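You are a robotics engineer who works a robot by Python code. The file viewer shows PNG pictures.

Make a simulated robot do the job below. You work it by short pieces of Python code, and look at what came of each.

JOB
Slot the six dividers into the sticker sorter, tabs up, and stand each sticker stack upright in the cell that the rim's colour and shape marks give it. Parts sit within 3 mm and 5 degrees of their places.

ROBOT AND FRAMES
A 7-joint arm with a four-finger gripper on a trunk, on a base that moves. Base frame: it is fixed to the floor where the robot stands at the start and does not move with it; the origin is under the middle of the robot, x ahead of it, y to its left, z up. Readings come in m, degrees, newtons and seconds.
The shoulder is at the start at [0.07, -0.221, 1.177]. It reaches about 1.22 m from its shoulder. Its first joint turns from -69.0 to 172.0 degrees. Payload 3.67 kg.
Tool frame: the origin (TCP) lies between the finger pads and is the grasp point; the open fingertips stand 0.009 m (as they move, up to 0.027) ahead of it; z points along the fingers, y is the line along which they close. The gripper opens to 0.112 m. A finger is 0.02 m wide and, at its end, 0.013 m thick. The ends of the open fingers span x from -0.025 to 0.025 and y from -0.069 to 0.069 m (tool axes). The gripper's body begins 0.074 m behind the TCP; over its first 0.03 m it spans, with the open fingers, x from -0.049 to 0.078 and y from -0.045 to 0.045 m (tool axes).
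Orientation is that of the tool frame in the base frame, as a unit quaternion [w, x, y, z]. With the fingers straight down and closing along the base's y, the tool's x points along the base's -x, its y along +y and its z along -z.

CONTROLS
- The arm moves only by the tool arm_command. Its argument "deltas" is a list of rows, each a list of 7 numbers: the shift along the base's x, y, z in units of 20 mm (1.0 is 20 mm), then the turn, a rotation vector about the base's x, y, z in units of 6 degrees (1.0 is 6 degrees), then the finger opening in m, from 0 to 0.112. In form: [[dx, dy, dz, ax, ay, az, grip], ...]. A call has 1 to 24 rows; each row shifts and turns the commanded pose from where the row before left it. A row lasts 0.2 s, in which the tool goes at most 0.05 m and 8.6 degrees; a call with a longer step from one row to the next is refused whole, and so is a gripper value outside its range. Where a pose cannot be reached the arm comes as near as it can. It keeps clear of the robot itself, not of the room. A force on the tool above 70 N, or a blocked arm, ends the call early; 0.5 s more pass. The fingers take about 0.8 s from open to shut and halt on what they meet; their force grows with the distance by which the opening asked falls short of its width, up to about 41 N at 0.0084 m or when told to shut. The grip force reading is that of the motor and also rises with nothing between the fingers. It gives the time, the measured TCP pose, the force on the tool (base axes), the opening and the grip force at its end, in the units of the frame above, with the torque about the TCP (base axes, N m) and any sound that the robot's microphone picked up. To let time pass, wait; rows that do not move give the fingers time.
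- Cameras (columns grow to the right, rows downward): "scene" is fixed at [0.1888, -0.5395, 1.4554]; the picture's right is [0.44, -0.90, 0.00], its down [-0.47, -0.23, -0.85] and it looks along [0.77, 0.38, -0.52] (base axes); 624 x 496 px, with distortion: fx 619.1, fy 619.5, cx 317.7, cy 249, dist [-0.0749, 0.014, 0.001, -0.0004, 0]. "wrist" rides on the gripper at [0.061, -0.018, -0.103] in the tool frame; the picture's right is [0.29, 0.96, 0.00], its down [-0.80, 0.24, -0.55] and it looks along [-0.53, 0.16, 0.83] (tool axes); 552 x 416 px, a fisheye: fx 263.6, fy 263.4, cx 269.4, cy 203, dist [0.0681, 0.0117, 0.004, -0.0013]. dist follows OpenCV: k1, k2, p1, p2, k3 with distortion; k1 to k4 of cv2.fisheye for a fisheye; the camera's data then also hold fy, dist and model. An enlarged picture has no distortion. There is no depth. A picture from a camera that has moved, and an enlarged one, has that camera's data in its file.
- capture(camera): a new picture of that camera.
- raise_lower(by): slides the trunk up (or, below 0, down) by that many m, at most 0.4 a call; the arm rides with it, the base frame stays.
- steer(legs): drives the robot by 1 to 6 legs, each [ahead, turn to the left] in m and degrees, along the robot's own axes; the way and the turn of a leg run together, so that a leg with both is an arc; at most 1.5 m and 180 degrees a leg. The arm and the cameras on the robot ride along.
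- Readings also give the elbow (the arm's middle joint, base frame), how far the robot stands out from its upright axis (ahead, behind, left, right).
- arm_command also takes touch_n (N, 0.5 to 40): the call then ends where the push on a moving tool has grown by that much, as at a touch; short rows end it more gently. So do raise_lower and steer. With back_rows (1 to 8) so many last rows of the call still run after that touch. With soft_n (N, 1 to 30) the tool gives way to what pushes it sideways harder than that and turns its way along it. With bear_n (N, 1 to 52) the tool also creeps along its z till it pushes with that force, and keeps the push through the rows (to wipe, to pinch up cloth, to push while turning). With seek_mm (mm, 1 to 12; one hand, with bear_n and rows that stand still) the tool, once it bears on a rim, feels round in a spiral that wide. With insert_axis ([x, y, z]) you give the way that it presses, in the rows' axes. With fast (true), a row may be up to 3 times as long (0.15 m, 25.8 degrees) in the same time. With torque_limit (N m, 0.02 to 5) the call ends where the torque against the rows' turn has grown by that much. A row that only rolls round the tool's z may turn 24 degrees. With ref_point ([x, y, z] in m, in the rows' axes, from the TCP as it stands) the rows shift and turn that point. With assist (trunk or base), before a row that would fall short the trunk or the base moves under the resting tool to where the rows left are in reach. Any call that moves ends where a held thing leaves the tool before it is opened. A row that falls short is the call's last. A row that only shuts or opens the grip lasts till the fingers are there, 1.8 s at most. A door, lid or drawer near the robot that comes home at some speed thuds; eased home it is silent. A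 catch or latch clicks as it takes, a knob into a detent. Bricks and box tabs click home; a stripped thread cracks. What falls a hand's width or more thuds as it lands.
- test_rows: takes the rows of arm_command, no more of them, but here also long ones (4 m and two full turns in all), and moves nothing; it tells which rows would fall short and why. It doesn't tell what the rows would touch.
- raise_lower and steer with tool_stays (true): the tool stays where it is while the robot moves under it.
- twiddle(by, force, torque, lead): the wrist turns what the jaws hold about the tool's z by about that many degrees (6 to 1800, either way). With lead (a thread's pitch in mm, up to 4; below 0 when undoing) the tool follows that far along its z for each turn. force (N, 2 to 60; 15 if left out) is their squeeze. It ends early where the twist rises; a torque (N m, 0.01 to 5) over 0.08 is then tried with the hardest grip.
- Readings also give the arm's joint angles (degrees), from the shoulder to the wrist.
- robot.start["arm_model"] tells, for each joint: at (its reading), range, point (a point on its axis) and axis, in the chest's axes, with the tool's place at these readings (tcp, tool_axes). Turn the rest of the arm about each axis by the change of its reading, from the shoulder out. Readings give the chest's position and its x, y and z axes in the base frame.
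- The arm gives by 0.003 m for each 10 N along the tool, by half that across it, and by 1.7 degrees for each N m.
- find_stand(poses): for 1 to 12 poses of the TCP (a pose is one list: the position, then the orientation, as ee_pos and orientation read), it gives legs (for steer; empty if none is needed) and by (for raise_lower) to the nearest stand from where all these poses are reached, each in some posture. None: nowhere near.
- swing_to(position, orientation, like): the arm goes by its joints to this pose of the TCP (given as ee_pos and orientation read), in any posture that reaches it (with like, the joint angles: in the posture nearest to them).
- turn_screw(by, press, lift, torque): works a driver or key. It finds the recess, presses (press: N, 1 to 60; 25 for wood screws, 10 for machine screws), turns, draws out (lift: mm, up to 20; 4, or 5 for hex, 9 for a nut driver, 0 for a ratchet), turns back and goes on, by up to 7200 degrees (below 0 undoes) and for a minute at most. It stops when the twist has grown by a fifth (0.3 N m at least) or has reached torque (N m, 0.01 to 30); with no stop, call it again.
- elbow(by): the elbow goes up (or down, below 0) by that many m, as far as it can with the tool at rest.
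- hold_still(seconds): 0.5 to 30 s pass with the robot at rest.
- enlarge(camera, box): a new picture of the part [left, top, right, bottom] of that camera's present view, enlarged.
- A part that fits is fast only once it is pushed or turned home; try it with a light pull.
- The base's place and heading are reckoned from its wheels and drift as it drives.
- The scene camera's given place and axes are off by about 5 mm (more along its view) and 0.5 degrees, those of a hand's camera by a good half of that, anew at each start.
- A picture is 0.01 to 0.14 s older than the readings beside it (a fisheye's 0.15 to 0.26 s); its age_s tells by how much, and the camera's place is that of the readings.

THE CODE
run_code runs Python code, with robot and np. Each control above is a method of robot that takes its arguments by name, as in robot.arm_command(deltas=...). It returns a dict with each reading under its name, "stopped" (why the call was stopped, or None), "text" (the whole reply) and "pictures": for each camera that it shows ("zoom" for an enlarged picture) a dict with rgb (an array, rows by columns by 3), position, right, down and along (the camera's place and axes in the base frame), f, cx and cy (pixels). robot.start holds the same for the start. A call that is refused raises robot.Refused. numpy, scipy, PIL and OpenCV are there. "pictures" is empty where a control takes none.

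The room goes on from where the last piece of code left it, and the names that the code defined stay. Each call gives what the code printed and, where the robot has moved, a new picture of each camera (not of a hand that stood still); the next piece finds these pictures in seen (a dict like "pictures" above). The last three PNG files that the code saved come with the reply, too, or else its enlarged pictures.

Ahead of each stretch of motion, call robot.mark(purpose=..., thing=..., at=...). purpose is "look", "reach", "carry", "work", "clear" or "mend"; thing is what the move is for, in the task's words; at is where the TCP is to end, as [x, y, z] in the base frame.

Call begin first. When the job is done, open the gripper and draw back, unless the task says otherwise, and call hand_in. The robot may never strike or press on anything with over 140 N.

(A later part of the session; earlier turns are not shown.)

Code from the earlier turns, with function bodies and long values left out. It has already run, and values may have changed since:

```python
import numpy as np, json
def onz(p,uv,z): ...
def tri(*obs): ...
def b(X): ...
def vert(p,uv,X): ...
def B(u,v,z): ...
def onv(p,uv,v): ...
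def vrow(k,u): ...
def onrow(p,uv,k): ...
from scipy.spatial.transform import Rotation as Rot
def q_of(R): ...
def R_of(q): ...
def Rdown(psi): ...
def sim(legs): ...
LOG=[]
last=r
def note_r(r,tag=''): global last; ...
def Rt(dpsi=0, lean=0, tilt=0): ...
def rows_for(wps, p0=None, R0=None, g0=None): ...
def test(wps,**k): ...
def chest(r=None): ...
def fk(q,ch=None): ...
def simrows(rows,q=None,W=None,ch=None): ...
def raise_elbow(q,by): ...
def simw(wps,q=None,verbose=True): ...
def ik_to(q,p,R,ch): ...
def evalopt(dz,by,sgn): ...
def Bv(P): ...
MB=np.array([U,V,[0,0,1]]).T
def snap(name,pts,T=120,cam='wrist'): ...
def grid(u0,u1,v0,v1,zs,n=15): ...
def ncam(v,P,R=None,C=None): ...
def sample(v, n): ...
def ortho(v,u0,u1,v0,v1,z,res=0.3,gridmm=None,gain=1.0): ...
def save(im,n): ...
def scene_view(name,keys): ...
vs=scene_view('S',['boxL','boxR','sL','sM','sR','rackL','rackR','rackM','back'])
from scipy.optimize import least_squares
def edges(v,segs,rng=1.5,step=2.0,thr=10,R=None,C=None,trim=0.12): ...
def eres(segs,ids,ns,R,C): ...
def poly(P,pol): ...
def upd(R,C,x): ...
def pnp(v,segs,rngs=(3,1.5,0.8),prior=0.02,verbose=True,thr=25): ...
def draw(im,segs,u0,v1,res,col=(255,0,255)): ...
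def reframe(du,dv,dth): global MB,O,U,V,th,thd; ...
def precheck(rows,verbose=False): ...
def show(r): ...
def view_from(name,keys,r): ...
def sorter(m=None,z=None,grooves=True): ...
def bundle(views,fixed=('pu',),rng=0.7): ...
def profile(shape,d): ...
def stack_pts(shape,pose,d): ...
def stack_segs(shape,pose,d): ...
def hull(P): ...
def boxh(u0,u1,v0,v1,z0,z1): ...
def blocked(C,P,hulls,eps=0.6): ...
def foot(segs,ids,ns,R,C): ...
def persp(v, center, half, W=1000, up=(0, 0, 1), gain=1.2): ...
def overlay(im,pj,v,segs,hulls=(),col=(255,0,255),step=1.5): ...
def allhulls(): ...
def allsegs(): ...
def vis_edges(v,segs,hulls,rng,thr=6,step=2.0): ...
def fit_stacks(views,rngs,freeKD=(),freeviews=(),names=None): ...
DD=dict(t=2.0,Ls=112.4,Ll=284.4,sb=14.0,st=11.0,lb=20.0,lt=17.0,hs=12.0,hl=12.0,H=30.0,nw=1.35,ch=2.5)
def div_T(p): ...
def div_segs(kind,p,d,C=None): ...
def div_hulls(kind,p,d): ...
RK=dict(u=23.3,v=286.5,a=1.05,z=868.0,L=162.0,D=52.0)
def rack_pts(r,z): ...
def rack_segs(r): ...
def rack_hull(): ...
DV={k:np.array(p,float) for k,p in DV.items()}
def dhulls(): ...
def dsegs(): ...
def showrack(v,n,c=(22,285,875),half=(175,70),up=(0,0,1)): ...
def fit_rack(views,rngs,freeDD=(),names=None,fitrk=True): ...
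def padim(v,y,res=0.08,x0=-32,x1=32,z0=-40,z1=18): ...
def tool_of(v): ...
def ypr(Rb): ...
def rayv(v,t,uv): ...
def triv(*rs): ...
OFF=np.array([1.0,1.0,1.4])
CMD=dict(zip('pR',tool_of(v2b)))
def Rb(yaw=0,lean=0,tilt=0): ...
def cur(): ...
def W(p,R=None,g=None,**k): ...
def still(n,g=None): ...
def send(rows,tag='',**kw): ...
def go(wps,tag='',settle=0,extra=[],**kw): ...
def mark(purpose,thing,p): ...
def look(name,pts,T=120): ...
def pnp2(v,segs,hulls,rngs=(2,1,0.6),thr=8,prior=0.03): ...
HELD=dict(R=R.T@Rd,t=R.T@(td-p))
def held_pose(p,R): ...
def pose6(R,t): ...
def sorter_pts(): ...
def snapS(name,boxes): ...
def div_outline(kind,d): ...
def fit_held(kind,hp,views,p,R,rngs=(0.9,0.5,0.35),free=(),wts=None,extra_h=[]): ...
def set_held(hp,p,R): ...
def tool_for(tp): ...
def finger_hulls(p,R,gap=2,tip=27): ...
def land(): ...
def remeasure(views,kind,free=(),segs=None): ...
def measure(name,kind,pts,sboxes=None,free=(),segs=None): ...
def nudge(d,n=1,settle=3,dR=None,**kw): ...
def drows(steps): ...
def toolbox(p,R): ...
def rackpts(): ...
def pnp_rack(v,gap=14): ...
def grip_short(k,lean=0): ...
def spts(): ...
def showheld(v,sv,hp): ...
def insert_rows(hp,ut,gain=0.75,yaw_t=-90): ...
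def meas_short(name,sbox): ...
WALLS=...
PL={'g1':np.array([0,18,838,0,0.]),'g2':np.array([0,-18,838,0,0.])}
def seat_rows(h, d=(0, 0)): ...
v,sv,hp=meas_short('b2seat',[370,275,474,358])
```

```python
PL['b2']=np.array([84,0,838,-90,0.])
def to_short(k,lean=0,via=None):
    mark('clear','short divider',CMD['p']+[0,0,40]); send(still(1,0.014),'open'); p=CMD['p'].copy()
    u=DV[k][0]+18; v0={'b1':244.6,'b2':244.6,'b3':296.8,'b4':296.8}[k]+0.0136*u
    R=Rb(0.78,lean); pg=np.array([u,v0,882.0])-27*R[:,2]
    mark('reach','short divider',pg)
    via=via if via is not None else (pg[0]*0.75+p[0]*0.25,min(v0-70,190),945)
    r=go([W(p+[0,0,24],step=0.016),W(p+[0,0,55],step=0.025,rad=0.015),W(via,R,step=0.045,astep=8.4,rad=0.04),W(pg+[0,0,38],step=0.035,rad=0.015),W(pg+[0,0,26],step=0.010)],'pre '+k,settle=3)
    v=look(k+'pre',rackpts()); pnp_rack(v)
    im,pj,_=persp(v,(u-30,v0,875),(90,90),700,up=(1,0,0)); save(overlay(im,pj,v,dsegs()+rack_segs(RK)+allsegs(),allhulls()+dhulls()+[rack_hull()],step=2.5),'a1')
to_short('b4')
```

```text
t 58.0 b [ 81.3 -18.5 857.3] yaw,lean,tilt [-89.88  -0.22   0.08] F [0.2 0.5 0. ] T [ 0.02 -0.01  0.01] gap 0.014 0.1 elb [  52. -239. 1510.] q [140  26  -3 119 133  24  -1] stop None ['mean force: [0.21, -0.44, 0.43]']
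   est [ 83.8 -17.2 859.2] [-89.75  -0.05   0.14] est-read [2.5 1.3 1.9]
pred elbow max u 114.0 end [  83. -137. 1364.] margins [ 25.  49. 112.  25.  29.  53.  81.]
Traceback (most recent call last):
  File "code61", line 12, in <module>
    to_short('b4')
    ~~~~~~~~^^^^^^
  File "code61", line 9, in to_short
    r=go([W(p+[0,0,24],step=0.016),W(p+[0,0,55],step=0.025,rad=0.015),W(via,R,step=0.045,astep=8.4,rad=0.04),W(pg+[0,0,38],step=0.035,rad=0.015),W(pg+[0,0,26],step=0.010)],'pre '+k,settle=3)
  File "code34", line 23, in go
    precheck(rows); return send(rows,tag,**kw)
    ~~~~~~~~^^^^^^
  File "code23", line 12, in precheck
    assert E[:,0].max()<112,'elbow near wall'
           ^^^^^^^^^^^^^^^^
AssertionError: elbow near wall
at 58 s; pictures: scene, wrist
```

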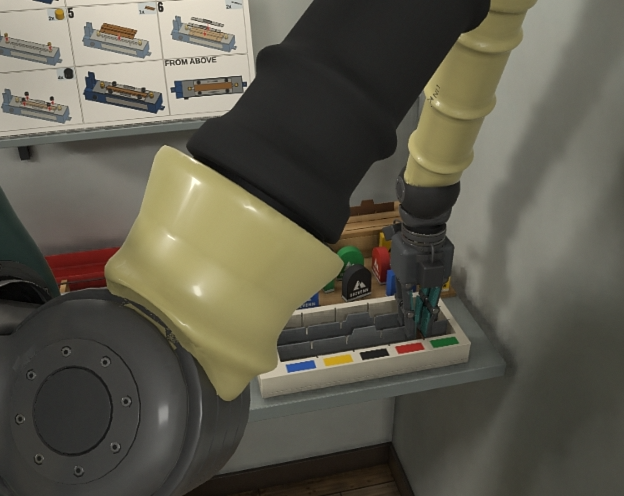

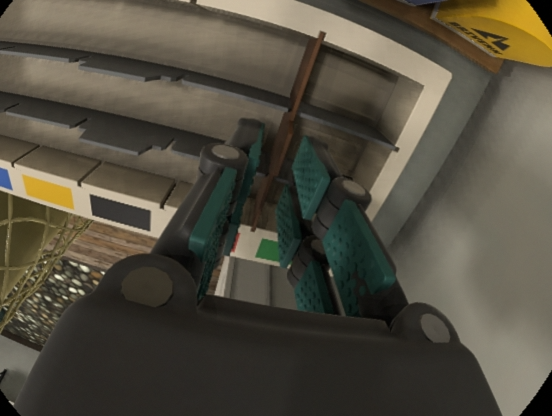

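```python
prev=None
for tag,r in LOG:
    if prev is not None and np.linalg.norm(np.array(r['ee_pos'])-prev['ee_pos'])>0.05:
        rows=rows_for([dict(p=r['ee_pos'],R=R_of(r['orientation']))],np.array(prev['ee_pos']),R_of(prev['orientation']))
        q=simrows(rows,prev['joint angles'])[-1]
        print(tag,np.round(prev['joint angles']),'->',np.round(r['joint angles']),'act-pred',np.round(r['joint angles']-q,1),'elb',np.round(b(r['elbow'])-b(fk(q)[2][3])))
    prev=r
for by in (0.01,0.02,0.03,0.04):
    q=raise_elbow(last['joint angles'],by); print(by,np.round(q),np.round(b(fk(q)[2][3])))
```

```text
P1 [135.   7.  75. 122. 127.  63. -80.] -> [132.  46.  48. 130. 108.  66. -97.] act-pred [ 0.   0.6  0.4  0.2 -0.   0.4 -0.2] elb [ 1. -6.  2.]
P2 [ 146.   32.   29.  130.  120.   48. -106.] -> [140.  25.  22. 112. 132.  46. -74.] act-pred [-0.4  0.2  0.4 -0.2 -0.5  0.2  0.3] elb [ 3.  3. -2.]
pre g1 [141.  25.  22. 112. 132.  46. -74.] -> [125.  20.  27.  87. 136.  53. -85.] act-pred [ 0.3 -0.1 -0.3  0.1  0.2 -0.  -0.2] elb [-1. -3.  2.]
carry g1 [123.  20.  27.  87. 135.  50. -85.] -> [142.  28.   9. 123. 120.  33. -70.] act-pred [-0.2  1.4  0.9 -0.1 -1.5  1.1  1.1] elb [10. -5. -3.]
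pre g2 [137.  27.   8. 122. 118.  29. -69.] -> [120.  18.  30.  78. 137.  56. -86.] act-pred [ 0.1 -0.4 -0.4 -0.2  0.6 -0.1 -0.2] elb [-3.  3.  2.]
carry g2 [118.  18.  30.  78. 137.  54. -87.] -> [143.  30.   6. 126. 117.  31. -68.] act-pred [-0.   1.2  0.9  0.3 -2.1  1.2  2.1] elb [ 8. -4. -5.]
pre b2 [139.  28.   5. 126. 114.  26. -66.] -> [123.  27.  26.  82. 134.  55. -92.] act-pred [ 0.1 -0.1 -0.3  0.1  0.3 -0.1 -0.1] elb [-1. -1. -1.]
carry b2 [122.  27.  26.  83. 133.  53. -92.] -> [143.  26.  -3. 119. 135.  28.  -2.] act-pred [  0.8   6.4   4.    0.2 -15.2   4.2  13. ] elb [ 37. -39. -11.]
0.01 [139.  21.  -6. 119. 145.  21. -11.] [  24. -210. 1517.]
0.02 [137.  12. -12. 119. 179.  18. -41.] [ -38. -153. 1526.]
0.03 [137.  12. -12. 119. 179.  18. -41.] [ -38. -153. 1526.]
0.04 [137.  12. -12. 119. 179.  18. -41.] [ -38. -153. 1526.]
at 58 s; pictures: none, as the robot has not moved
```

```python
def plan_eval(dz,by):
    pc,Rc=chest(); ch=(pc+[0,0,dz],Rc); q=np.array(last['joint angles'])
    q=ik_to(q,B(84,-17,915),Rt(-90),chest())
    for k in range(1,6): 
        chk=(pc+[0,0,dz*k/5],Rc); q=ik_to(q,B(84,-17,915),Rt(-90),chk)
    e0=b(fk(q,ch)[2][3]); q0=q.copy()
    if by: q=raise_elbow(q,by)
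    print('dz',dz,'by',by,'elbow',np.round(e0),'->',np.round(b(fk(q,ch)[2][3])),np.round(q))
    for n,p,R in [('mid',B(110,150,945),Rt(0)),('b4',B(120,298,935),Rt(0)),('28',B(28,-18,860),Rt(-90)),('-84',B(-84,-18,860),Rt(-90,5)),('y_ar',B(160,100,930),Rt(0,-12)),('g front',B(112,-36,880),Rt(0,-5)),('b front',B(-112,-36,880),Rt(0)),('left+90',B(-122,111,880),Rt(90)),('left-90',B(-122,111,880),Rt(-90)),('r_ar-90',B(87,164,880),Rt(-90))]:
        q2=ik_to(q,p,R,ch); print('   ',n,np.round(b(fk(q2,ch)[2][3])),np.round(q2))
plan_eval(-0.13,0.0);plan_eval(-0.13,0.015)
```

```text
dz -0.13 by 0.0 elbow [  18. -371. 1456.] -> [  18. -371. 1456.] [159.  29.  -1. 118. 140.  45.  -7.]
    mid [ 106. -297. 1346.] [139.  37.  28.  96. 128.  65. -87.]
    b4 [  70. -161. 1291.] [125.  27.  36.  71. 133.  71. -93.]
    28 [   2. -319. 1456.] [155.  25.   0. 124. 139.  36.  -0.]
    -84 [ -70. -289. 1491.] [157.  16.   5. 134. 140.  23.  10.]
    y_ar [  89. -322. 1377.] [146.  36.  18. 102. 118.  59. -82.]
    g front [ 113. -435. 1369.] [157.  46.   7. 120. 114.  55. -79.]
    b front [  56. -355. 1421.] [153.  34.  21. 135. 119.  46. -57.]
    left+90 [ 105. -252. 1322.] [ 133.   36.   44.  118.  115.   61. -144.]
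    left-90 [ -87. -206. 1462.] [148.  11.  17. 118. 149.  38.  10.]
    r_ar-90 [  22. -215. 1391.] [140.  23.  12.  97. 146.  49.  -7.]
dz -0.13 by 0.015 elbow [  18. -371. 1456.] -> [  -9. -350. 1472.] [159.  25.  -4. 118. 147.  42. -12.]
    mid [  93. -291. 1360.] [141.  35.  25.  96. 131.  63. -89.]
    b4 [  60. -157. 1301.] [126.  25.  33.  71. 136.  69. -94.]
    28 [ -26. -299. 1469.] [154.  21.  -2. 124. 146.  33.  -7.]
    -84 [ -96. -276. 1498.] [157.  13.   4. 134. 149.  21.   2.]
    y_ar [  72. -312. 1392.] [147.  33.  14. 102. 121.  56. -84.]
    g front [  95. -420. 1391.] [157.  42.   4. 120. 117.  51. -81.]
    b front [  30. -346. 1442.] [155.  31.  18. 135. 122.  43. -60.]
    left+90 [-407. -102. 1425.] [150. -29. -12. 118. 226.  45. 122.]
    left-90 [-118. -198. 1471.] [149.   7.  14. 118. 156.  36.   4.]
    r_ar-90 [  -2. -201. 1403.] [140.  19.   8.  97. 152.  47. -11.]
at 58 s; pictures: none, as the robot has not moved
```

```python
def sim_drive(legs,q,p,R,verbose=True):
    pc,Rc=chest(); x=pc[:2].copy(); h=np.arctan2(Rc[1,0],Rc[0,0]); E=[]
    for a,t in legs:
        for i in range(20):
            h+=np.radians(t)/40; x=x+a/20*np.array([np.cos(h),np.sin(h)]); h+=np.radians(t)/40
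            ch=(np.r_[x,pc[2]],Rot.from_euler('z',h).as_matrix()); q=ik_to(q,p,R,ch); E.append(b(fk(q,ch)[2][3]))
        if verbose: print(' leg',np.round(b(ch[0])),'shoulder',np.round(b(fk(q,ch)[2][1])),'elbow',np.round(E[-1]),np.round(q))
    print(' max elbow u',np.round(np.max(np.array(E)[:,0])),'min v',np.round(np.min(np.array(E)[:,1])))
    return q,ch
def eval_poses(q,ch):
    for n,p,R in [('mid',B(110,150,945),Rt(0)),('b4',B(120,298,935),Rt(0)),('28',B(28,-18,860),Rt(-90)),('-84',B(-84,-18,860),Rt(-90,5)),('b3',B(-40,296,935),Rt(0,5)),('y_ar',B(160,100,930),Rt(0,-12)),('g front',B(112,-36,880),Rt(0,-5)),('b front',B(-112,-36,880),Rt(0)),('left+90',B(-122,111,880),Rt(90)),('left-90',B(-122,111,880),Rt(-90)),('r_ar-90',B(87,164,880),Rt(-90))]:
        q2=ik_to(q,p,R,ch); print('   ',n,np.round(b(fk(q2,ch)[2][3])),np.round(q2))
ph=B(84,-17,930)
q0=ik_to(np.array(last['joint angles']),ph,Rt(-90),chest()); print(np.round(q0),np.round(b(fk(q0)[2][3])))
for legs in ([[0,-40],[-0.15,0],[0,50]],[[-0.03,-48],[-0.13,0],[0,58]]):
    print(legs); q,ch=sim_drive(legs,q0,ph,Rt(-90)); eval_poses(q,ch)
```

```text
[148.  28.  -2. 119. 136.  32.  -3.] [  43. -293. 1544.]
[[0, -40], [-0.15, 0], [0, 50]]
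 leg [-525. -411. 1176.] shoulder [-368. -582. 1176.] elbow [   1. -365. 1473.] [128.  -2.  36.  96. 141.  45. -10.]
 leg [-661. -475. 1176.] shoulder [-504. -646. 1176.] elbow [ -94. -400. 1383.] [117.  -3.  37.  70. 143.  58. -22.]
 leg [-661. -475. 1176.] shoulder [-429. -464. 1176.] elbow [ -19. -355. 1478.] [151.  44. -11. 103. 133.  44. -13.]
 max elbow u 42.0 min v -400.0
    mid [  15. -275. 1371.] [129.  49.  22.  79. 125.  62. -99.]
    b4 [ -45. -133. 1294.] [ 110.   36.   33.   49.  134.   70. -108.]
    28 [ -27. -303. 1465.] [143.  41.  -9. 108. 130.  34.  -5.]
    -84 [ -90. -253. 1511.] [144.  31. -10. 121. 128.  19.   7.]
    b3 [ -52. -146. 1343.] [116.  35.  34.  70. 133.  65. -93.]
    y_ar [  11. -297. 1398.] [135.  48.  11.  86. 114.  54. -92.]
    g front [  41. -413. 1395.] [150.  58.  -3. 103. 108.  50. -89.]
    b front [  -5. -346. 1454.] [147.  47.   2. 124. 107.  42. -65.]
    left+90 [-333.  -65. 1497.] [132.  -2. -19. 107. 212.  31. 126.]
    left-90 [-115. -183. 1482.] [135.  27.   5. 107. 138.  34.   6.]
    r_ar-90 [ -32. -203. 1389.] [126.  38.   9.  79. 141.  50. -15.]
[[-0.03, -48], [-0.13, 0], [0, 58]]
 leg [-547. -430. 1176.] shoulder [-416. -621. 1176.] elbow [ -31. -387. 1437.] [124. -10.  41.  85. 142.  50. -14.]
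 leg [-672. -469. 1176.] shoulder [-540. -660. 1176.] elbow [-122. -402. 1353.] [114. -11.  40.  62. 143.  62. -25.]
 leg [-672. -469. 1176.] shoulder [-440. -458. 1176.] elbow [ -23. -359. 1473.] [151.  46. -11. 102. 132.  45. -13.]
 max elbow u 42.0 min v -403.0
    mid [   9. -275. 1368.] [129.  49.  21.  79. 125.  63. -99.]
    b4 [ -51. -131. 1292.] [ 110.   36.   33.   49.  134.   71. -108.]
    28 [ -30. -308. 1461.] [144.  43. -10. 108. 129.  35.  -6.]
    -84 [ -91. -259. 1508.] [144.  33. -10. 121. 126.  20.   7.]
    b3 [ -57. -146. 1342.] [117.  36.  34.  70. 133.  65. -93.]
    y_ar [   5. -298. 1395.] [135.  49.  10.  85. 114.  55. -93.]
    g front [  34. -416. 1390.] [151.  59.  -4. 103. 108.  51. -90.]
    b front [  -8. -353. 1449.] [148.  49.   1. 123. 106.  42. -66.]
    left+90 [   6. -269. 1369.] [ 128.   49.   28.  107.  108.   55. -156.]
    left-90 [-116. -186. 1480.] [136.  28.   5. 107. 136.  35.   6.]
    r_ar-90 [ -37. -204. 1387.] [126.  39.   9.  79. 140.  50. -15.]
at 58 s; pictures: none, as the robot has not moved
```

```python
p=CMD['p'].copy(); mark('clear','short divider',p+[0,0,70])
r=go([W(p+[0,0,24],step=0.016),W(p+[0,0,70],step=0.025)],'up')
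mark('mend','room for the elbow beside the wall',CMD['p'])
r=robot.steer(legs=[[0,-40],[-0.15,0],[0,50]],tool_stays=True); note_r(r,'shift'); show(r); print(r['text'])
r=robot.hold_still(seconds=0.5); note_r(r,'hold')
CMD['p']=b(r['ee_pos'])+OFF; CMD['R']=MB.T@R_of(r['orientation'])
v=look('shift',spts())
save(draw(ortho(v,-200,200,-110,110,838,0.35,20),sorter(),-200,110,0.35),'o1')
```

```text
t 59.3 b [ 81.5 -19.8 927. ] yaw,lean,tilt [-89.88  -0.11   0.04] F [-0.2 -0.2  0. ] T [-0.01 -0.01  0.01] gap 0.014 0.0 elb [  39. -291. 1547.] q [148  28  -3 120 135  32  -3] stop None []
   est [ 83.8 -17.2 929.2] [-89.75  -0.05   0.14] est-read [2.3 2.6 2.2]
t 76.1 b [ 79.7 -18.7 926.9] yaw,lean,tilt [-89.48  -0.22   0.08] F [ 0.4  0.5 -0.4] T [-0.01  0.06  0.  ] gap 0.014 0.0 elb [ -17. -355. 1477.] q [151  45 -11 104 132  44 -12] stop None []
time_s: 76.1
ee_pos: [0.9335, -0.3306, 0.9269]
orientation: [0.0, 0.94, 0.34, -0.002]
ft_force: [0.7, 0.0, -0.4]
torque: [0.04, 0.04, 0.0]
finger_gap: 0.014
gripper_force: 0.0
joint angles: [151.2, 44.8, -11.2, 103.6, 132.3, 44.0, -12.3]
elbow: [0.6116, -0.4682, 1.4774]
trunk travel left (down, up): [-0.624, 0.216]
robot x, y, heading: [0.1071, -0.0473, 24.8]
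stands out: [0.707, 0.28, 0.3, 0.691]
chest position: [0.1101, -0.0485, 1.1766]
chest axes: [[0.9059, 0.4236, -0.0002], [-0.4236, 0.9059, 0.001], [0.0006, -0.0008, 1.0]]
stops so far: 1
at 77 s; pictures: scene, wrist, o1.png
```

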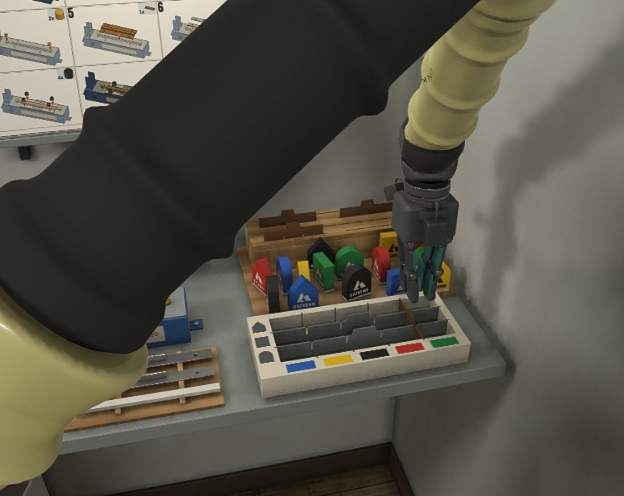

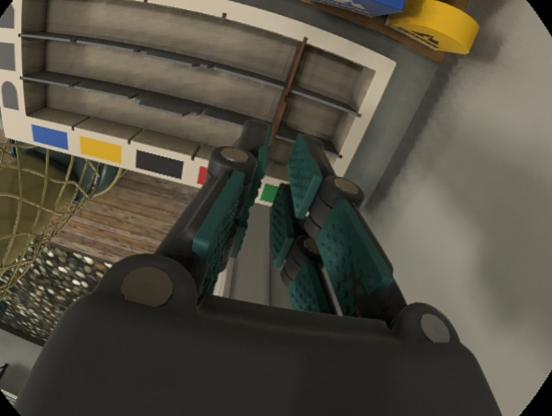

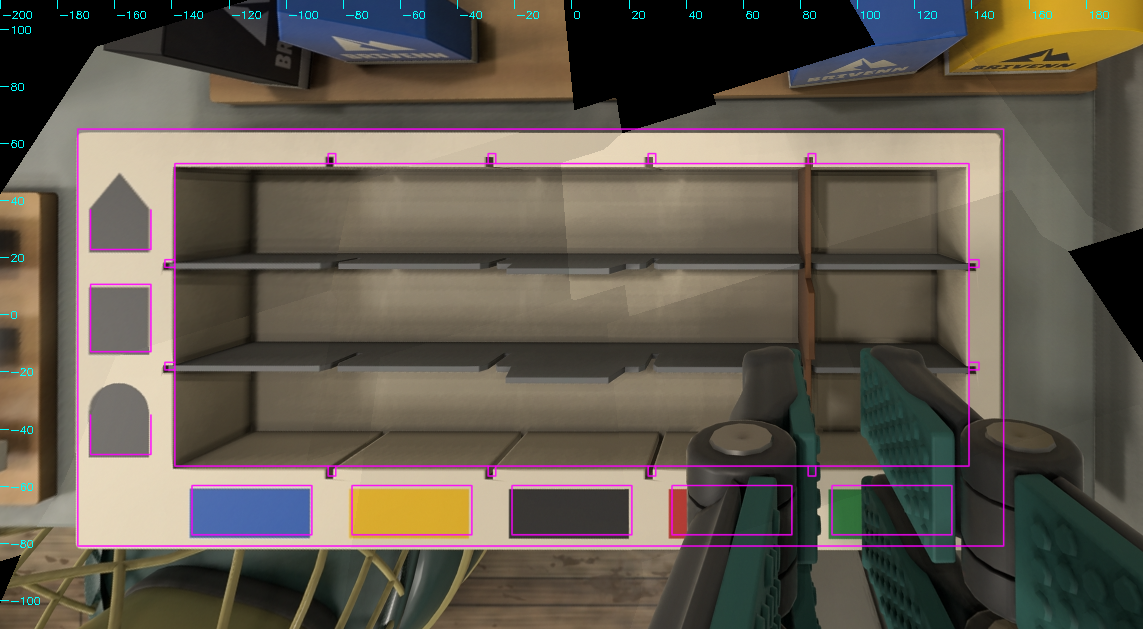

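```python
p,R=pnp2(v,sorter(),finger_hulls(CMD['p'],CMD['R'],14),(3,1.5,0.6,0.4),thr=15)
dR=np.degrees(Rot.from_matrix(v['R']@v['Rn'].T).as_rotvec()); print('dR',dR,'cam',v['C']-v['Cn'])
CMD['p'],CMD['R']=p,R
def to_short(k,lean=0,via=None,opened=False):
    p=CMD['p'].copy(); wps=[]
    if not opened:
        mark('clear','short divider',CMD['p']+[0,0,40]); send(still(1,0.014),'open'); wps=[W(p+[0,0,24],step=0.016),W(p+[0,0,55],step=0.025,rad=0.015)]
    u=DV[k][0]+18; v0={'b1':244.6,'b2':244.6,'b3':296.8,'b4':296.8}[k]+0.0136*u
    R=Rb(0.78,lean); pg=np.array([u,v0,882.0])-27*R[:,2]
    mark('reach','short divider',pg)
    via=via if via is not None else (pg[0]*0.75+p[0]*0.25,min(v0-70,190),945)
    r=go(wps+[W(via,R,step=0.045,astep=8.4,rad=0.04),W(pg+[0,0,38],step=0.035,rad=0.015),W(pg+[0,0,26],step=0.010)],'pre '+k,settle=3)
    v=look(k+'pre',rackpts()); pnp_rack(v)
    im,pj,_=persp(v,(u-30,v0,875),(90,90),700,up=(1,0,0)); save(overlay(im,pj,v,dsegs()+rack_segs(RK)+allsegs(),allhulls()+dhulls()+[rack_hull()],step=2.5),'a1')
to_short('b4',opened=True)
```

```text
shift n 806 inl 806 med 0.041 tool [ 81.95 -16.61 928.44] [-89.44  -0.03   0.14] vis-est [1.15 0.97 0.04] [0.03 0.18 0.06] vis-read [2.1 2.  1.4]
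dR [-0.0181  0.0875 -0.2357] cam [ 3.0712  1.2739 -1.3512]
t 80.4 b [118.2 297.3 933.2] yaw,lean,tilt [0.59 0.   0.  ] F [-0.2  0.   0.6] T [-0.01 -0.03  0.  ] gap 0.014 0.0 elb [ -45. -137. 1298.] q [ 110   36   33   50  133   70 -108] stop None ['mean force: [0.01, 0.1, -0.17]']
   est [119.5 298.4 935. ] [0.78 0.   0.  ] est-read [1.3 1.1 1.8]
b4pre n 1008 inl 758 med 0.135 tool [120.68 299.42 935.45] [0.5  0.04 0.16] vis-est [1.22 1.   0.45] [-0.28  0.04  0.16] vis-read [2.5 2.1 2.3]
b4pre n 891 inl 833 med 0.1 tool [120.93 299.36 935.4 ] [0.46 0.12 0.17] vis-est [1.47 0.93 0.4 ] [-0.32  0.12  0.17] vis-read [2.7 2.1 2.2]
at 80 s; pictures: scene, wrist, a1.png
```

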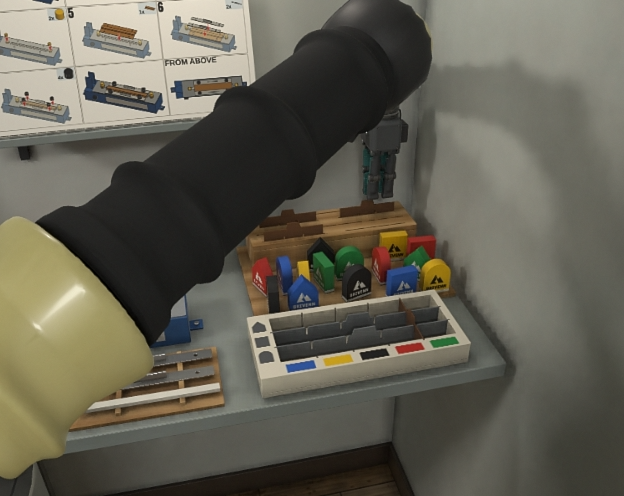

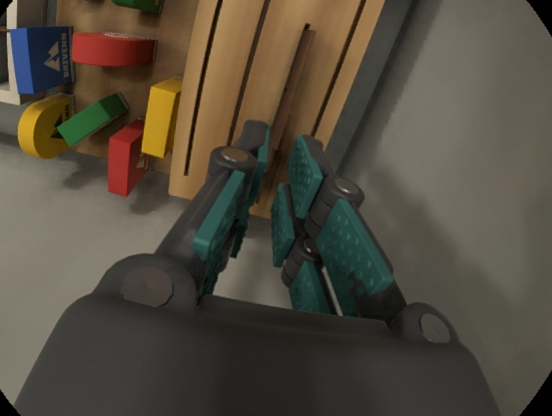

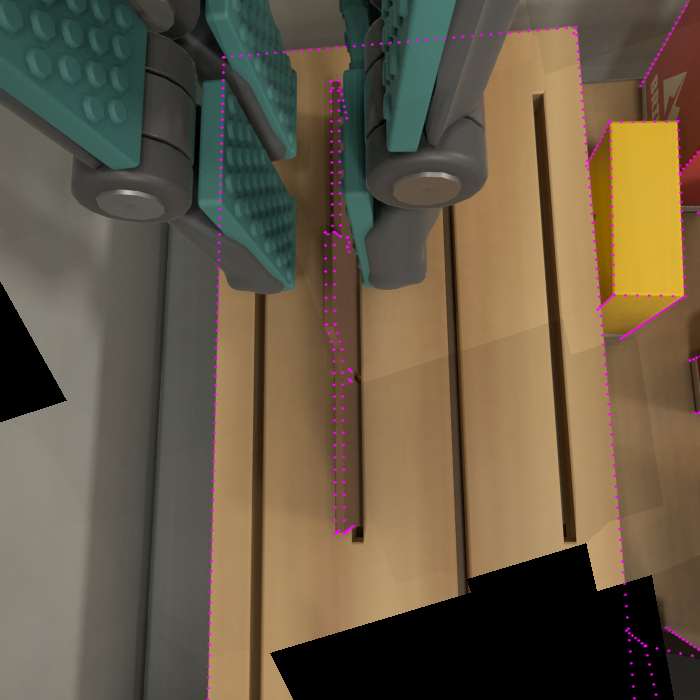

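```python
reframe(-0.9,-1.0,0.21); OFF=np.array([1.2,1.3,1.5])
def carry_short(ut,lift=40,via=None):
    p=CMD['p'].copy(); pt,Rt_=tool_for([ut,0,872,-90,0]); mark('carry','short divider',pt-[0,0,34])
    wps=[W(p+[0,0,14],step=0.008),W(p+[0,0,lift],step=0.02,rad=0.012)]+(via or [])+[W((ut*0.8+p[0]*0.2,40,945),Rt_,step=0.045,astep=8.4,rad=0.03),W(pt+[0,0,30],step=0.025,rad=0.012),W(pt+[0,0,6],step=0.012),W(pt,step=0.005)]
    go(wps,'carry',settle=3)
def sbox(u):
    c=np.array(ncam(vs,np.array([[u,-10,845.]]))[0]); x=317.7+619.1*c[0]; y=249+619.5*c[1]; return [int(x-52),int(y-42),int(x+52),int(y+41)]
def meas_short(name,u,wide=False):
    v=look(name,spts()); sv=snapS('s',[sbox(u)])
    p,R=pnp2(v,sorter(),finger_hulls(CMD['p'],CMD['R']),(2.5,1.2,0.6,0.4),thr=15)
    EH=WALLS+sum([div_hulls(k[0],q,DD) for k,q in PL.items()],[]); hp=pose6(*held_pose(p,R))
    if wide: hp=fit_held('b',hp,[v],p,R,rngs=(1.6,1.0,0.6),extra_h=EH)
    hp=fit_held('b',hp,[v,sv],p,R,rngs=(0.8,0.5,0.35),wts=[1,0.5],extra_h=EH); set_held(hp,p,R); showheld(v,sv,hp); return v,sv,hp
grip_short('b4'); carry_short(28)
v,sv,hp=meas_short('b4hover',28,True)
```

```text
t 82.0 b [116.  296.  907.2] yaw,lean,tilt [ 0.85  0.09 -0.46] F [1.  2.  0.3] T [ 0.08 -0.04 -0.04] gap 0.0022 36.5 elb [ -41. -134. 1288.] q [ 109   37   32   51  134   67 -108] stop None ['mean force: [1.02, 0.59, 0.11]']
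   est [119.5 298.4 909. ] [ 0.78  0.   -0.  ] est-read [3.5 2.4 1.8]
t 86.7 b [ 24.2 -20.4 891.1] yaw,lean,tilt [-89.69  -0.26  -0.39] F [ 0.3  0.4 -0.5] T [0.01 0.   0.  ] gap 0.0022 36.5 elb [ -38. -314. 1486.] q [148  40 -11 110 132  36  -6] stop None ['mean force: [0.3, 0.17, -0.27]']
   est [ 28. -18. 893.] [-90.   0.   0.] est-read [3.8 2.4 1.9]
b4hover n 766 inl 763 med 0.041 tool [ 26.72 -19.67 892.91] [-89.69  -0.04  -0.23] vis-est [-1.28 -1.66 -0.09] [ 0.31 -0.04 -0.23] vis-read [2.5 0.7 1.8]
held [ 26.09  -3.19 875.94 -89.11   1.2    4.63] n [236] med 0.048 in tool [16.49 -0.61 16.95] [-0.95  4.68 -0.52] {}
held [ 26.23  -3.09 875.18 -89.12   1.15   4.35] n [210, 62] med 0.045 in tool [16.59 -0.47 17.71] [-0.9   4.4  -0.51] {}
at 87 s; pictures: scene, wrist, a1.png
```

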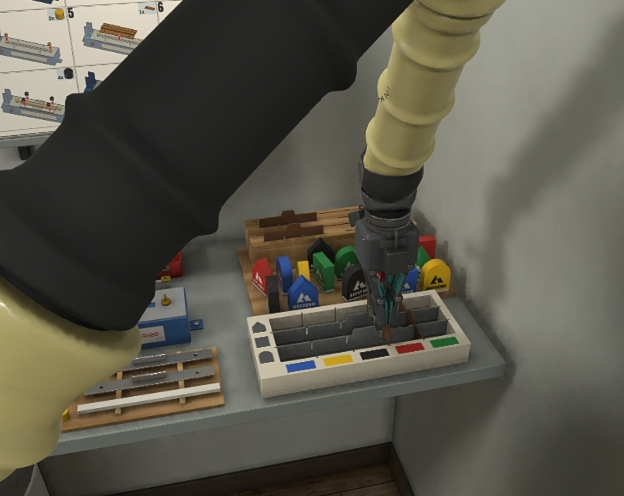

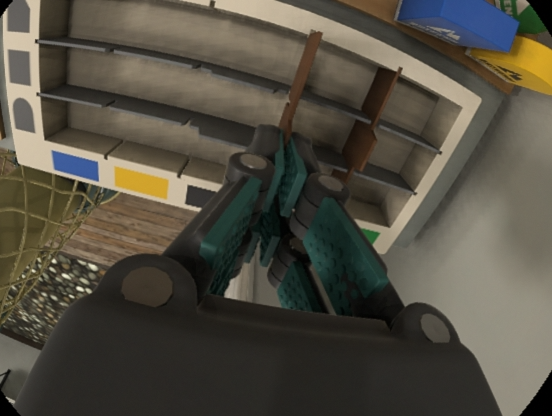

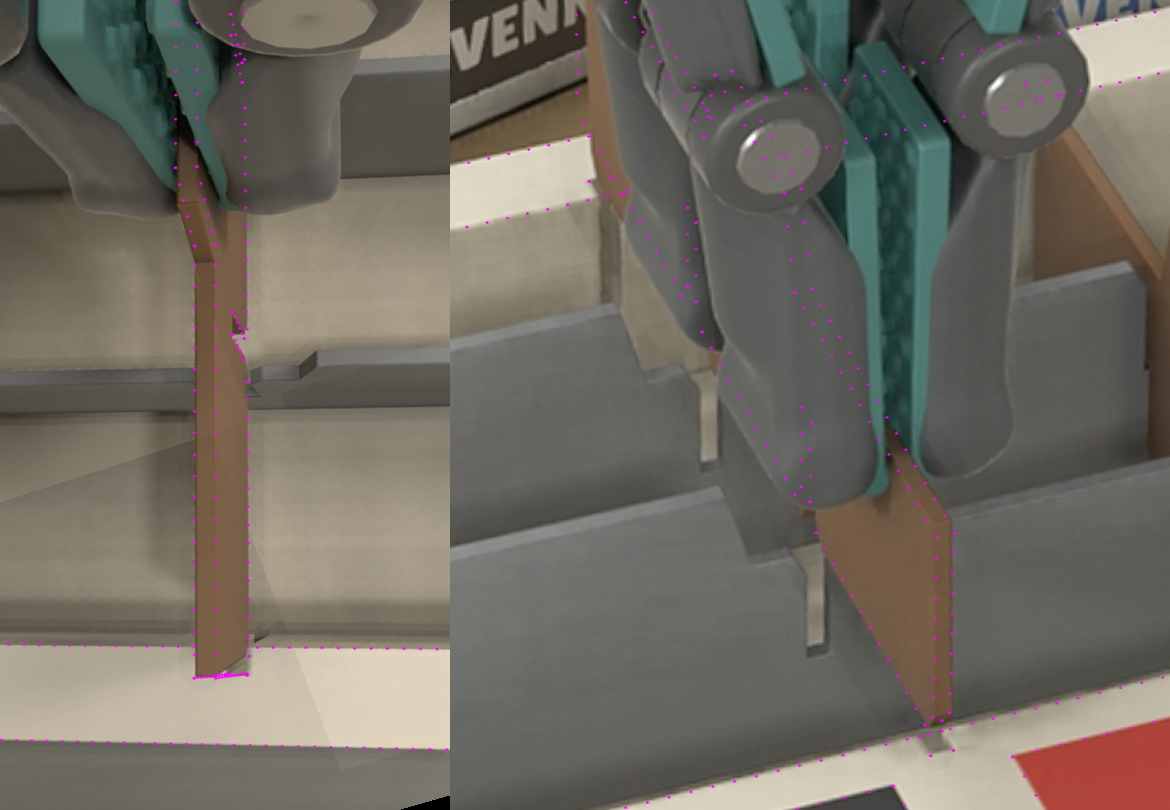

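```python
def fit_flat(kind,views,p,R,t0,R0,EH=[],rngs=(1.0,0.6,0.4),starts=(-2,-1,0,1,2)):
    FH=finger_hulls(p,R); best=None
    def hp_of(x):
        Rl=Rot.from_rotvec(np.radians([-0.05,x[2],0.1])).as_matrix()@R0; t=t0+[x[0],0,x[1]]; return pose6(R@Rl,p+R@t)
    for s0 in starts:
        x=np.array([s0,0,0.])
        for rg in rngs:
            h=hp_of(x); obs=[vis_edges(v,div_segs(kind,h,DD),div_hulls(kind,h,DD)+FH+EH,rg*(1 if j==0 else 1.3),thr=6,step=0.7) for j,v in enumerate(views)]
            f=lambda x: np.concatenate([eres(div_segs(kind,hp_of(x),DD),*obs[j],v['R'],v['C'])*(1 if j==0 else 0.6) for j,v in enumerate(views) if len(obs[j][0])]+[0.02*x[:2],[0.15*x[2]]])
            s=least_squares(f,x,loss='cauchy',f_scale=max(0.08,rg/6)); x=s.x
        sc_=np.exp(-(s.fun/0.12)**2).sum()
        if best is None or sc_>best[0]: best=(sc_,x.copy(),len(s.fun))
    hp=hp_of(best[1]); print('flat',np.round(hp,2),'x',np.round(best[1],2),'score',round(best[0]),best[2]); return hp
EH=WALLS+sum([div_hulls(k[0],q,DD) for k,q in PL.items()],[])
p,R=CMD['p'],CMD['R']
hp=fit_flat('b',[v,sv],p,R,np.array([18,0.08,21.]),np.diag([-1,1,-1.]),EH); set_held(hp,p,R); showheld(v,sv,hp)
```

```text
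flat [ 26.79  -2.56 872.33 -89.79   0.28  -0.44] x [-0.88 -0.43 -0.39] score 232 382
at 87 s; pictures: a1.png
```

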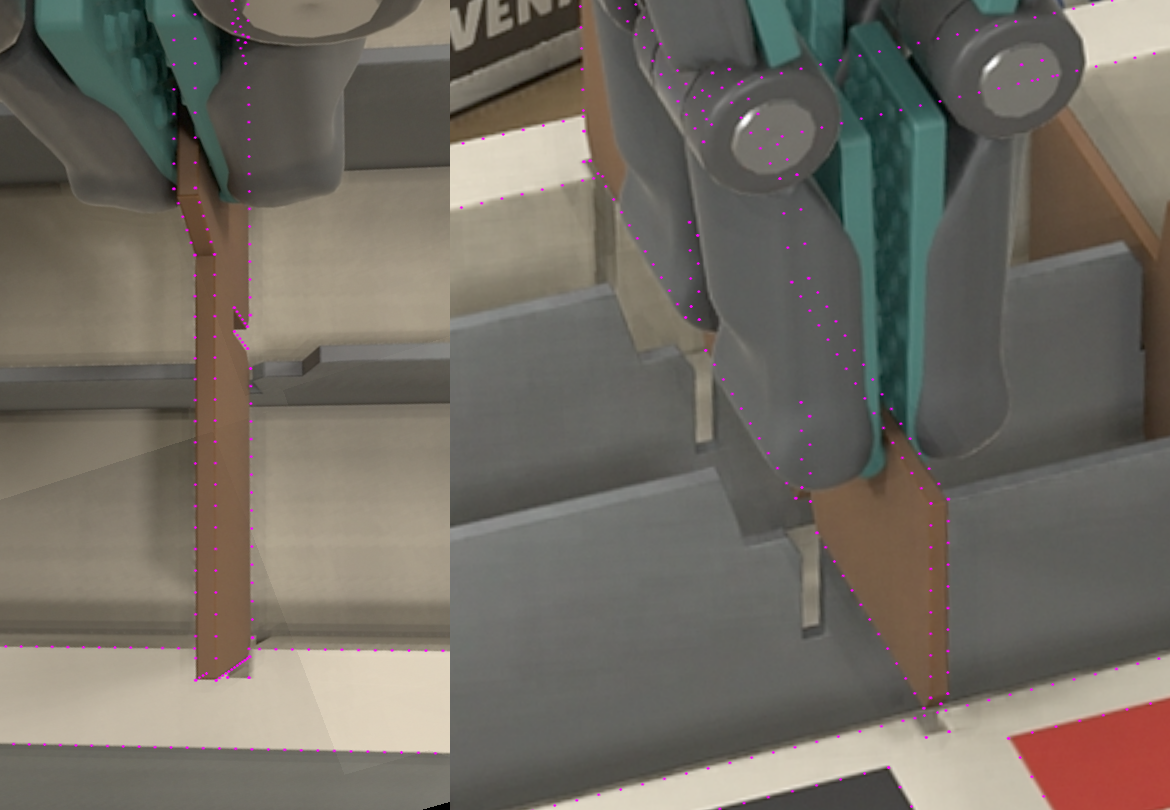

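```python
def insert_rows(hp,ut,gu=0.65,gv=0.85,yaw_t=-90):
    Rh,t=div_T(hp); bot=t-30*Rh[:,2]; du=(ut-bot[0])*gu; dv=(0-bot[1])*gv; dy=(yaw_t-hp[3])*0.5
    h=bot[2]-839.4; rest=839.4-4-808+1.2
    st=[[du*0.7,dv*0.7,-h*0.5,0,0,dy*0.7],[du*0.3,dv*0.3,-h*0.5,0,0,dy*0.3]]+[[0,0,-0.8]]*5+[[0,0,-2],[0,0,-3.5]]+[[0,0,-5]]*3+[[0,0,-(rest-20.5-4.5)],[0,0,-2],[0,0,-1.5],[0,0,-1]]
    print('corr',np.round([du,dv,dy],2)); return drows(st)+still(2)
def meas_short(name,u,first=False):
    v=look(name,spts()); sv=snapS('s',[sbox(u)])
    p,R=pnp2(v,sorter(),finger_hulls(CMD['p'],CMD['R']),(3.0,1.5,0.6,0.4),thr=15)
    EH=WALLS+sum([div_hulls(k[0],q,DD) for k,q in PL.items()],[])
    if first:
        t0=HELD['t'].copy(); t0[1]=0.08; hp=fit_flat('b',[v,sv],p,R,t0,HELD['R'],EH)
    else: hp=pose6(*held_pose(p,R)); print('held',np.round(hp,2))
    set_held(hp,p,R); showheld(v,sv,hp); return v,sv,hp
mark('work','short divider',CMD['p']-[0,0,34])
r=send(insert_rows(hp,28),'insert b4',touch_n=3.5)
v,sv,hp=meas_short('b4in',28)
```

```text
corr [ 0.69  2.37 -0.1 ]
t 88.8 b [ 25.9 -17.  884.8] yaw,lean,tilt [-89.83  -0.15  -0.07] F [-2.1  0.  -0.1] T [-0.    0.11 -0.03] gap 0.0022 36.9 elb [ -36. -312. 1483.] q [147  41 -11 109 131  36  -6] stop stopped in row 8: the force on the tool changed by as much as was asked; the commanded pose now lies on the row's line, as far along as the tool got []
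   est [ 27.1 -15.7 886.3] [-89.83  -0.15  -0.07] est-read [1.2 1.3 1.5]
b4in n 759 inl 752 med 0.04 tool [ 28.27 -16.59 886.14] [-89.79  -0.17  -0.09] vis-est [ 1.15 -0.88 -0.16] [ 0.04 -0.02 -0.02] vis-read [2.3 0.4 1.3]
held [ 28.32   0.47 865.52 -89.89   0.14  -0.56]
at 89 s; pictures: scene, wrist, a1.png
```

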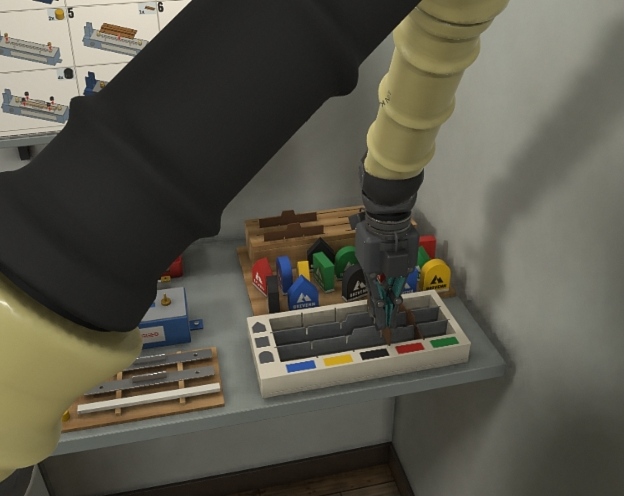

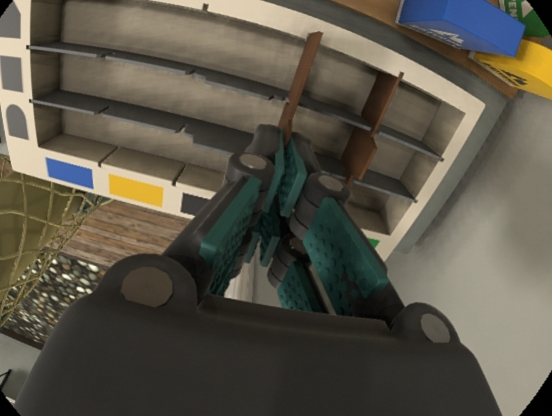

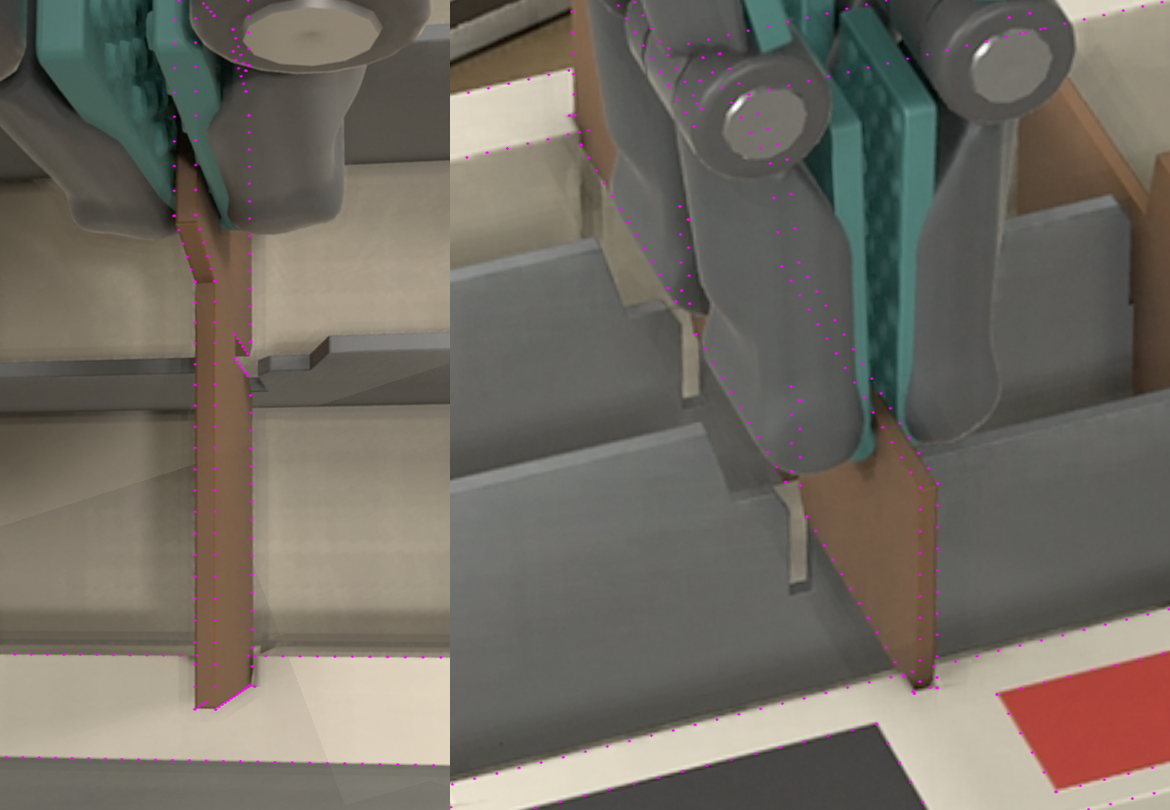

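```python
r=send(seat_rows(hp[2]-30-808,(-0.5,-0.5)),'seat b4',touch_n=6)
v,sv,hp=meas_short('b4seat',28)
```

```text
t 91.8 b [ 24.6 -18.5 856.4] yaw,lean,tilt [-89.69  -0.01  -0.36] F [ 0.8 -1.8  5. ] T [ 0.13 -0.04  0.  ] gap 0.0022 36.6 elb [ -30. -297. 1468.] q [144  41 -10 109 130  33  -5] stop None ['mean force: [-0.41, -1.57, 4.68]']
   est [ 27.8 -17.1 856.9] [-89.79  -0.17  -0.09] est-read [3.1 1.5 0.5]
b4seat n 683 inl 676 med 0.028 tool [ 27.72 -17.59 859.04] [-89.72   0.11  -0.32] vis-est [-0.04 -0.5   2.13] [ 0.07  0.27 -0.23] vis-read [3.1 1.  2.6]
held [ 27.83  -0.43 838.51 -89.82   0.37  -0.28]
at 92 s; pictures: scene, wrist, a1.png
```

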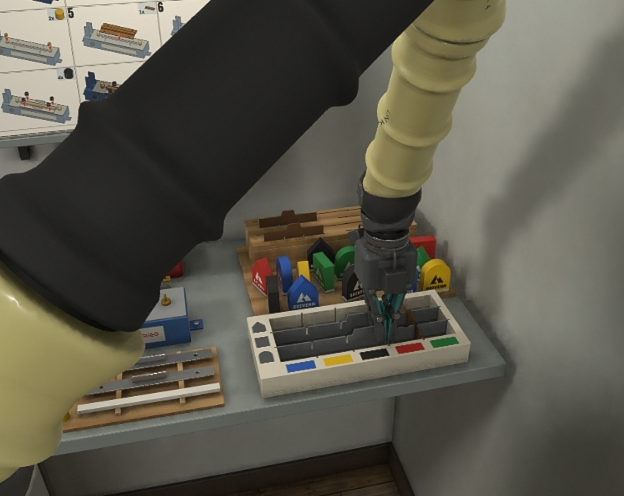

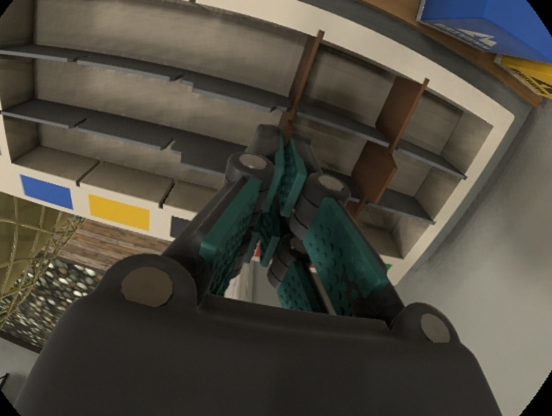

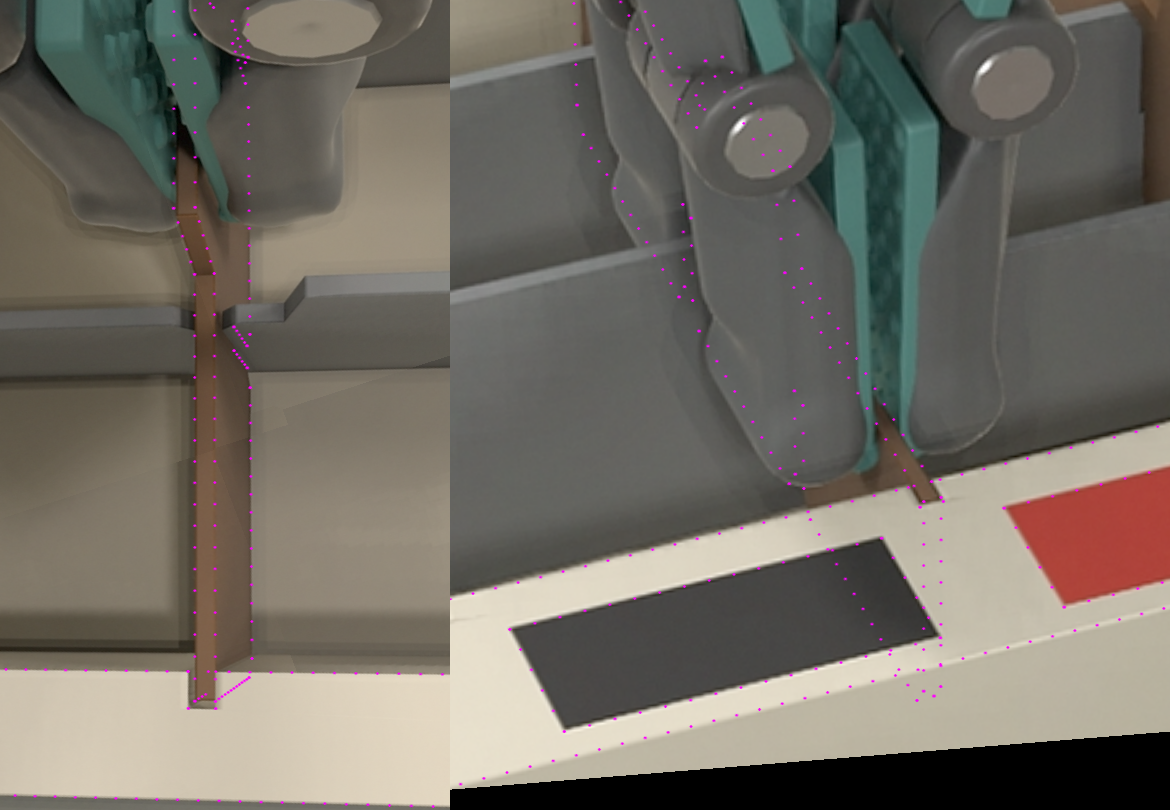

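```python
PL['b4']=np.array([28,0,838,-90,0.]); CMD['p'][2]-=1.2
to_short('b1',lean=3)
```

```text
t 93.3 b [ 24.9 -18.2 856.3] yaw,lean,tilt [-89.83  -0.04  -0.11] F [0.3 0.3 0.4] T [ 0.01  0.02 -0.02] gap 0.0142 0.0 elb [ -27. -296. 1467.] q [144  41 -10 109 130  34  -5] stop None ['mean force: [-0.25, 0.03, 0.21]']
   est [ 27.7 -17.6 857.8] [-89.72   0.11  -0.32] est-read [2.8 0.7 1.5]
t 97.5 b [-41.5 244.6 931.3] yaw,lean,tilt [0.84 2.47 0.39] F [ 0.1 -0.3  0.1] T [ 0.    0.04 -0.02] gap 0.0142 0.0 elb [ -37. -182. 1371.] q [123  39  29  80 129  60 -89] stop None ['mean force: [0.11, 0.34, -0.5]']
   est [-38.5 244.1 935. ] [0.78 3.   0.  ] est-read [ 3.  -0.5  3.7]
b1pre n 1338 inl 891 med 0.115 tool [-39.52 245.5  934.24] [0.8  2.56 0.4 ] vis-est [-0.99  1.42 -0.72] [ 0.02 -0.44  0.4 ] vis-read [2.  0.9 2.9]
b1pre n 1121 inl 1057 med 0.066 tool [-39.49 245.56 934.23] [0.79 2.58 0.43] vis-est [-0.95  1.49 -0.74] [ 0.01 -0.42  0.43] vis-read [2.  1.  2.9]
at 98 s; pictures: scene, wrist, a1.png
```

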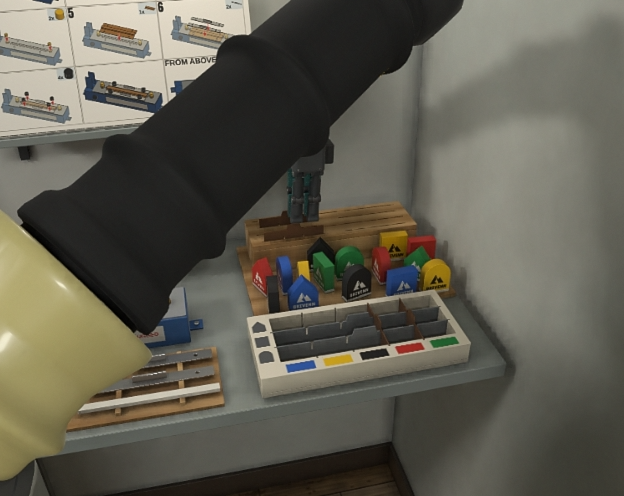

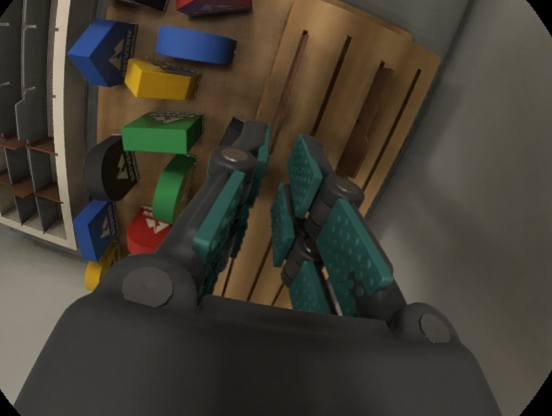

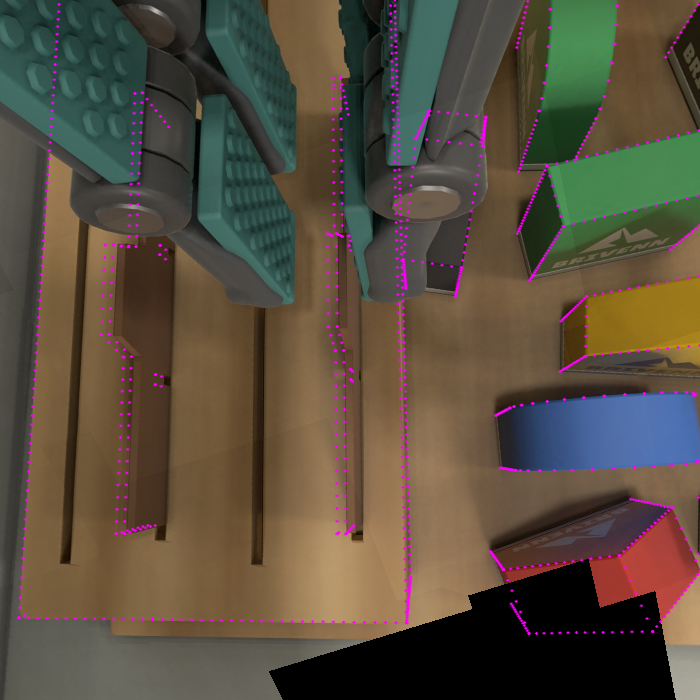

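```python
CMD['p']=CMD['p']+[0.4,-0.6,0.3]; CMD['R']=Rb(0.79,2.8,0.2)
grip_short('b1',3); carry_short(-84,lift=36)
v,sv,hp=meas_short('b1hover',-84,True)
```

```text
t 99.2 b [-40.8 242.1 906.6] yaw,lean,tilt [ 0.75  2.87 -0.19] F [0.5 0.8 0.6] T [ 0.02  0.07 -0.01] gap 0.002 36.2 elb [ -33. -179. 1361.] q [121  39  29  81 128  58 -89] stop None ['mean force: [0.44, 0.29, -0.2]']
   est [-38.5 244.1 909. ] [0.78 3.   0.  ] est-read [2.3 1.9 2.4]
t 103.9 b [-86.8 -22.6 889.4] yaw,lean,tilt [-90.15   2.65  -0.09] F [-0.2 -0.2 -0.3] T [ 0.   -0.03 -0.02] gap 0.002 36.5 elb [-103. -268. 1532.] q [147  30 -10 122 132  24   4] stop None ['mean force: [-0.01, -0.14, -0.27]']
   est [-84.  -19.4 893. ] [-90.   3.   0.] est-read [2.8 3.2 3.6]
b1hover n 767 inl 767 med 0.032 tool [-83.93 -20.8  891.1 ] [-90.14   2.78   0.02] vis-est [ 0.08 -1.39 -1.86] [-0.14 -0.22  0.02] vis-read [2.9 1.8 1.7]
flat [-83.81  -2.46 871.5  -90.24   0.03  -0.22] x [-0.92 -1.48  0.  ] score 222 337
at 104 s; pictures: scene, wrist, a1.png
```

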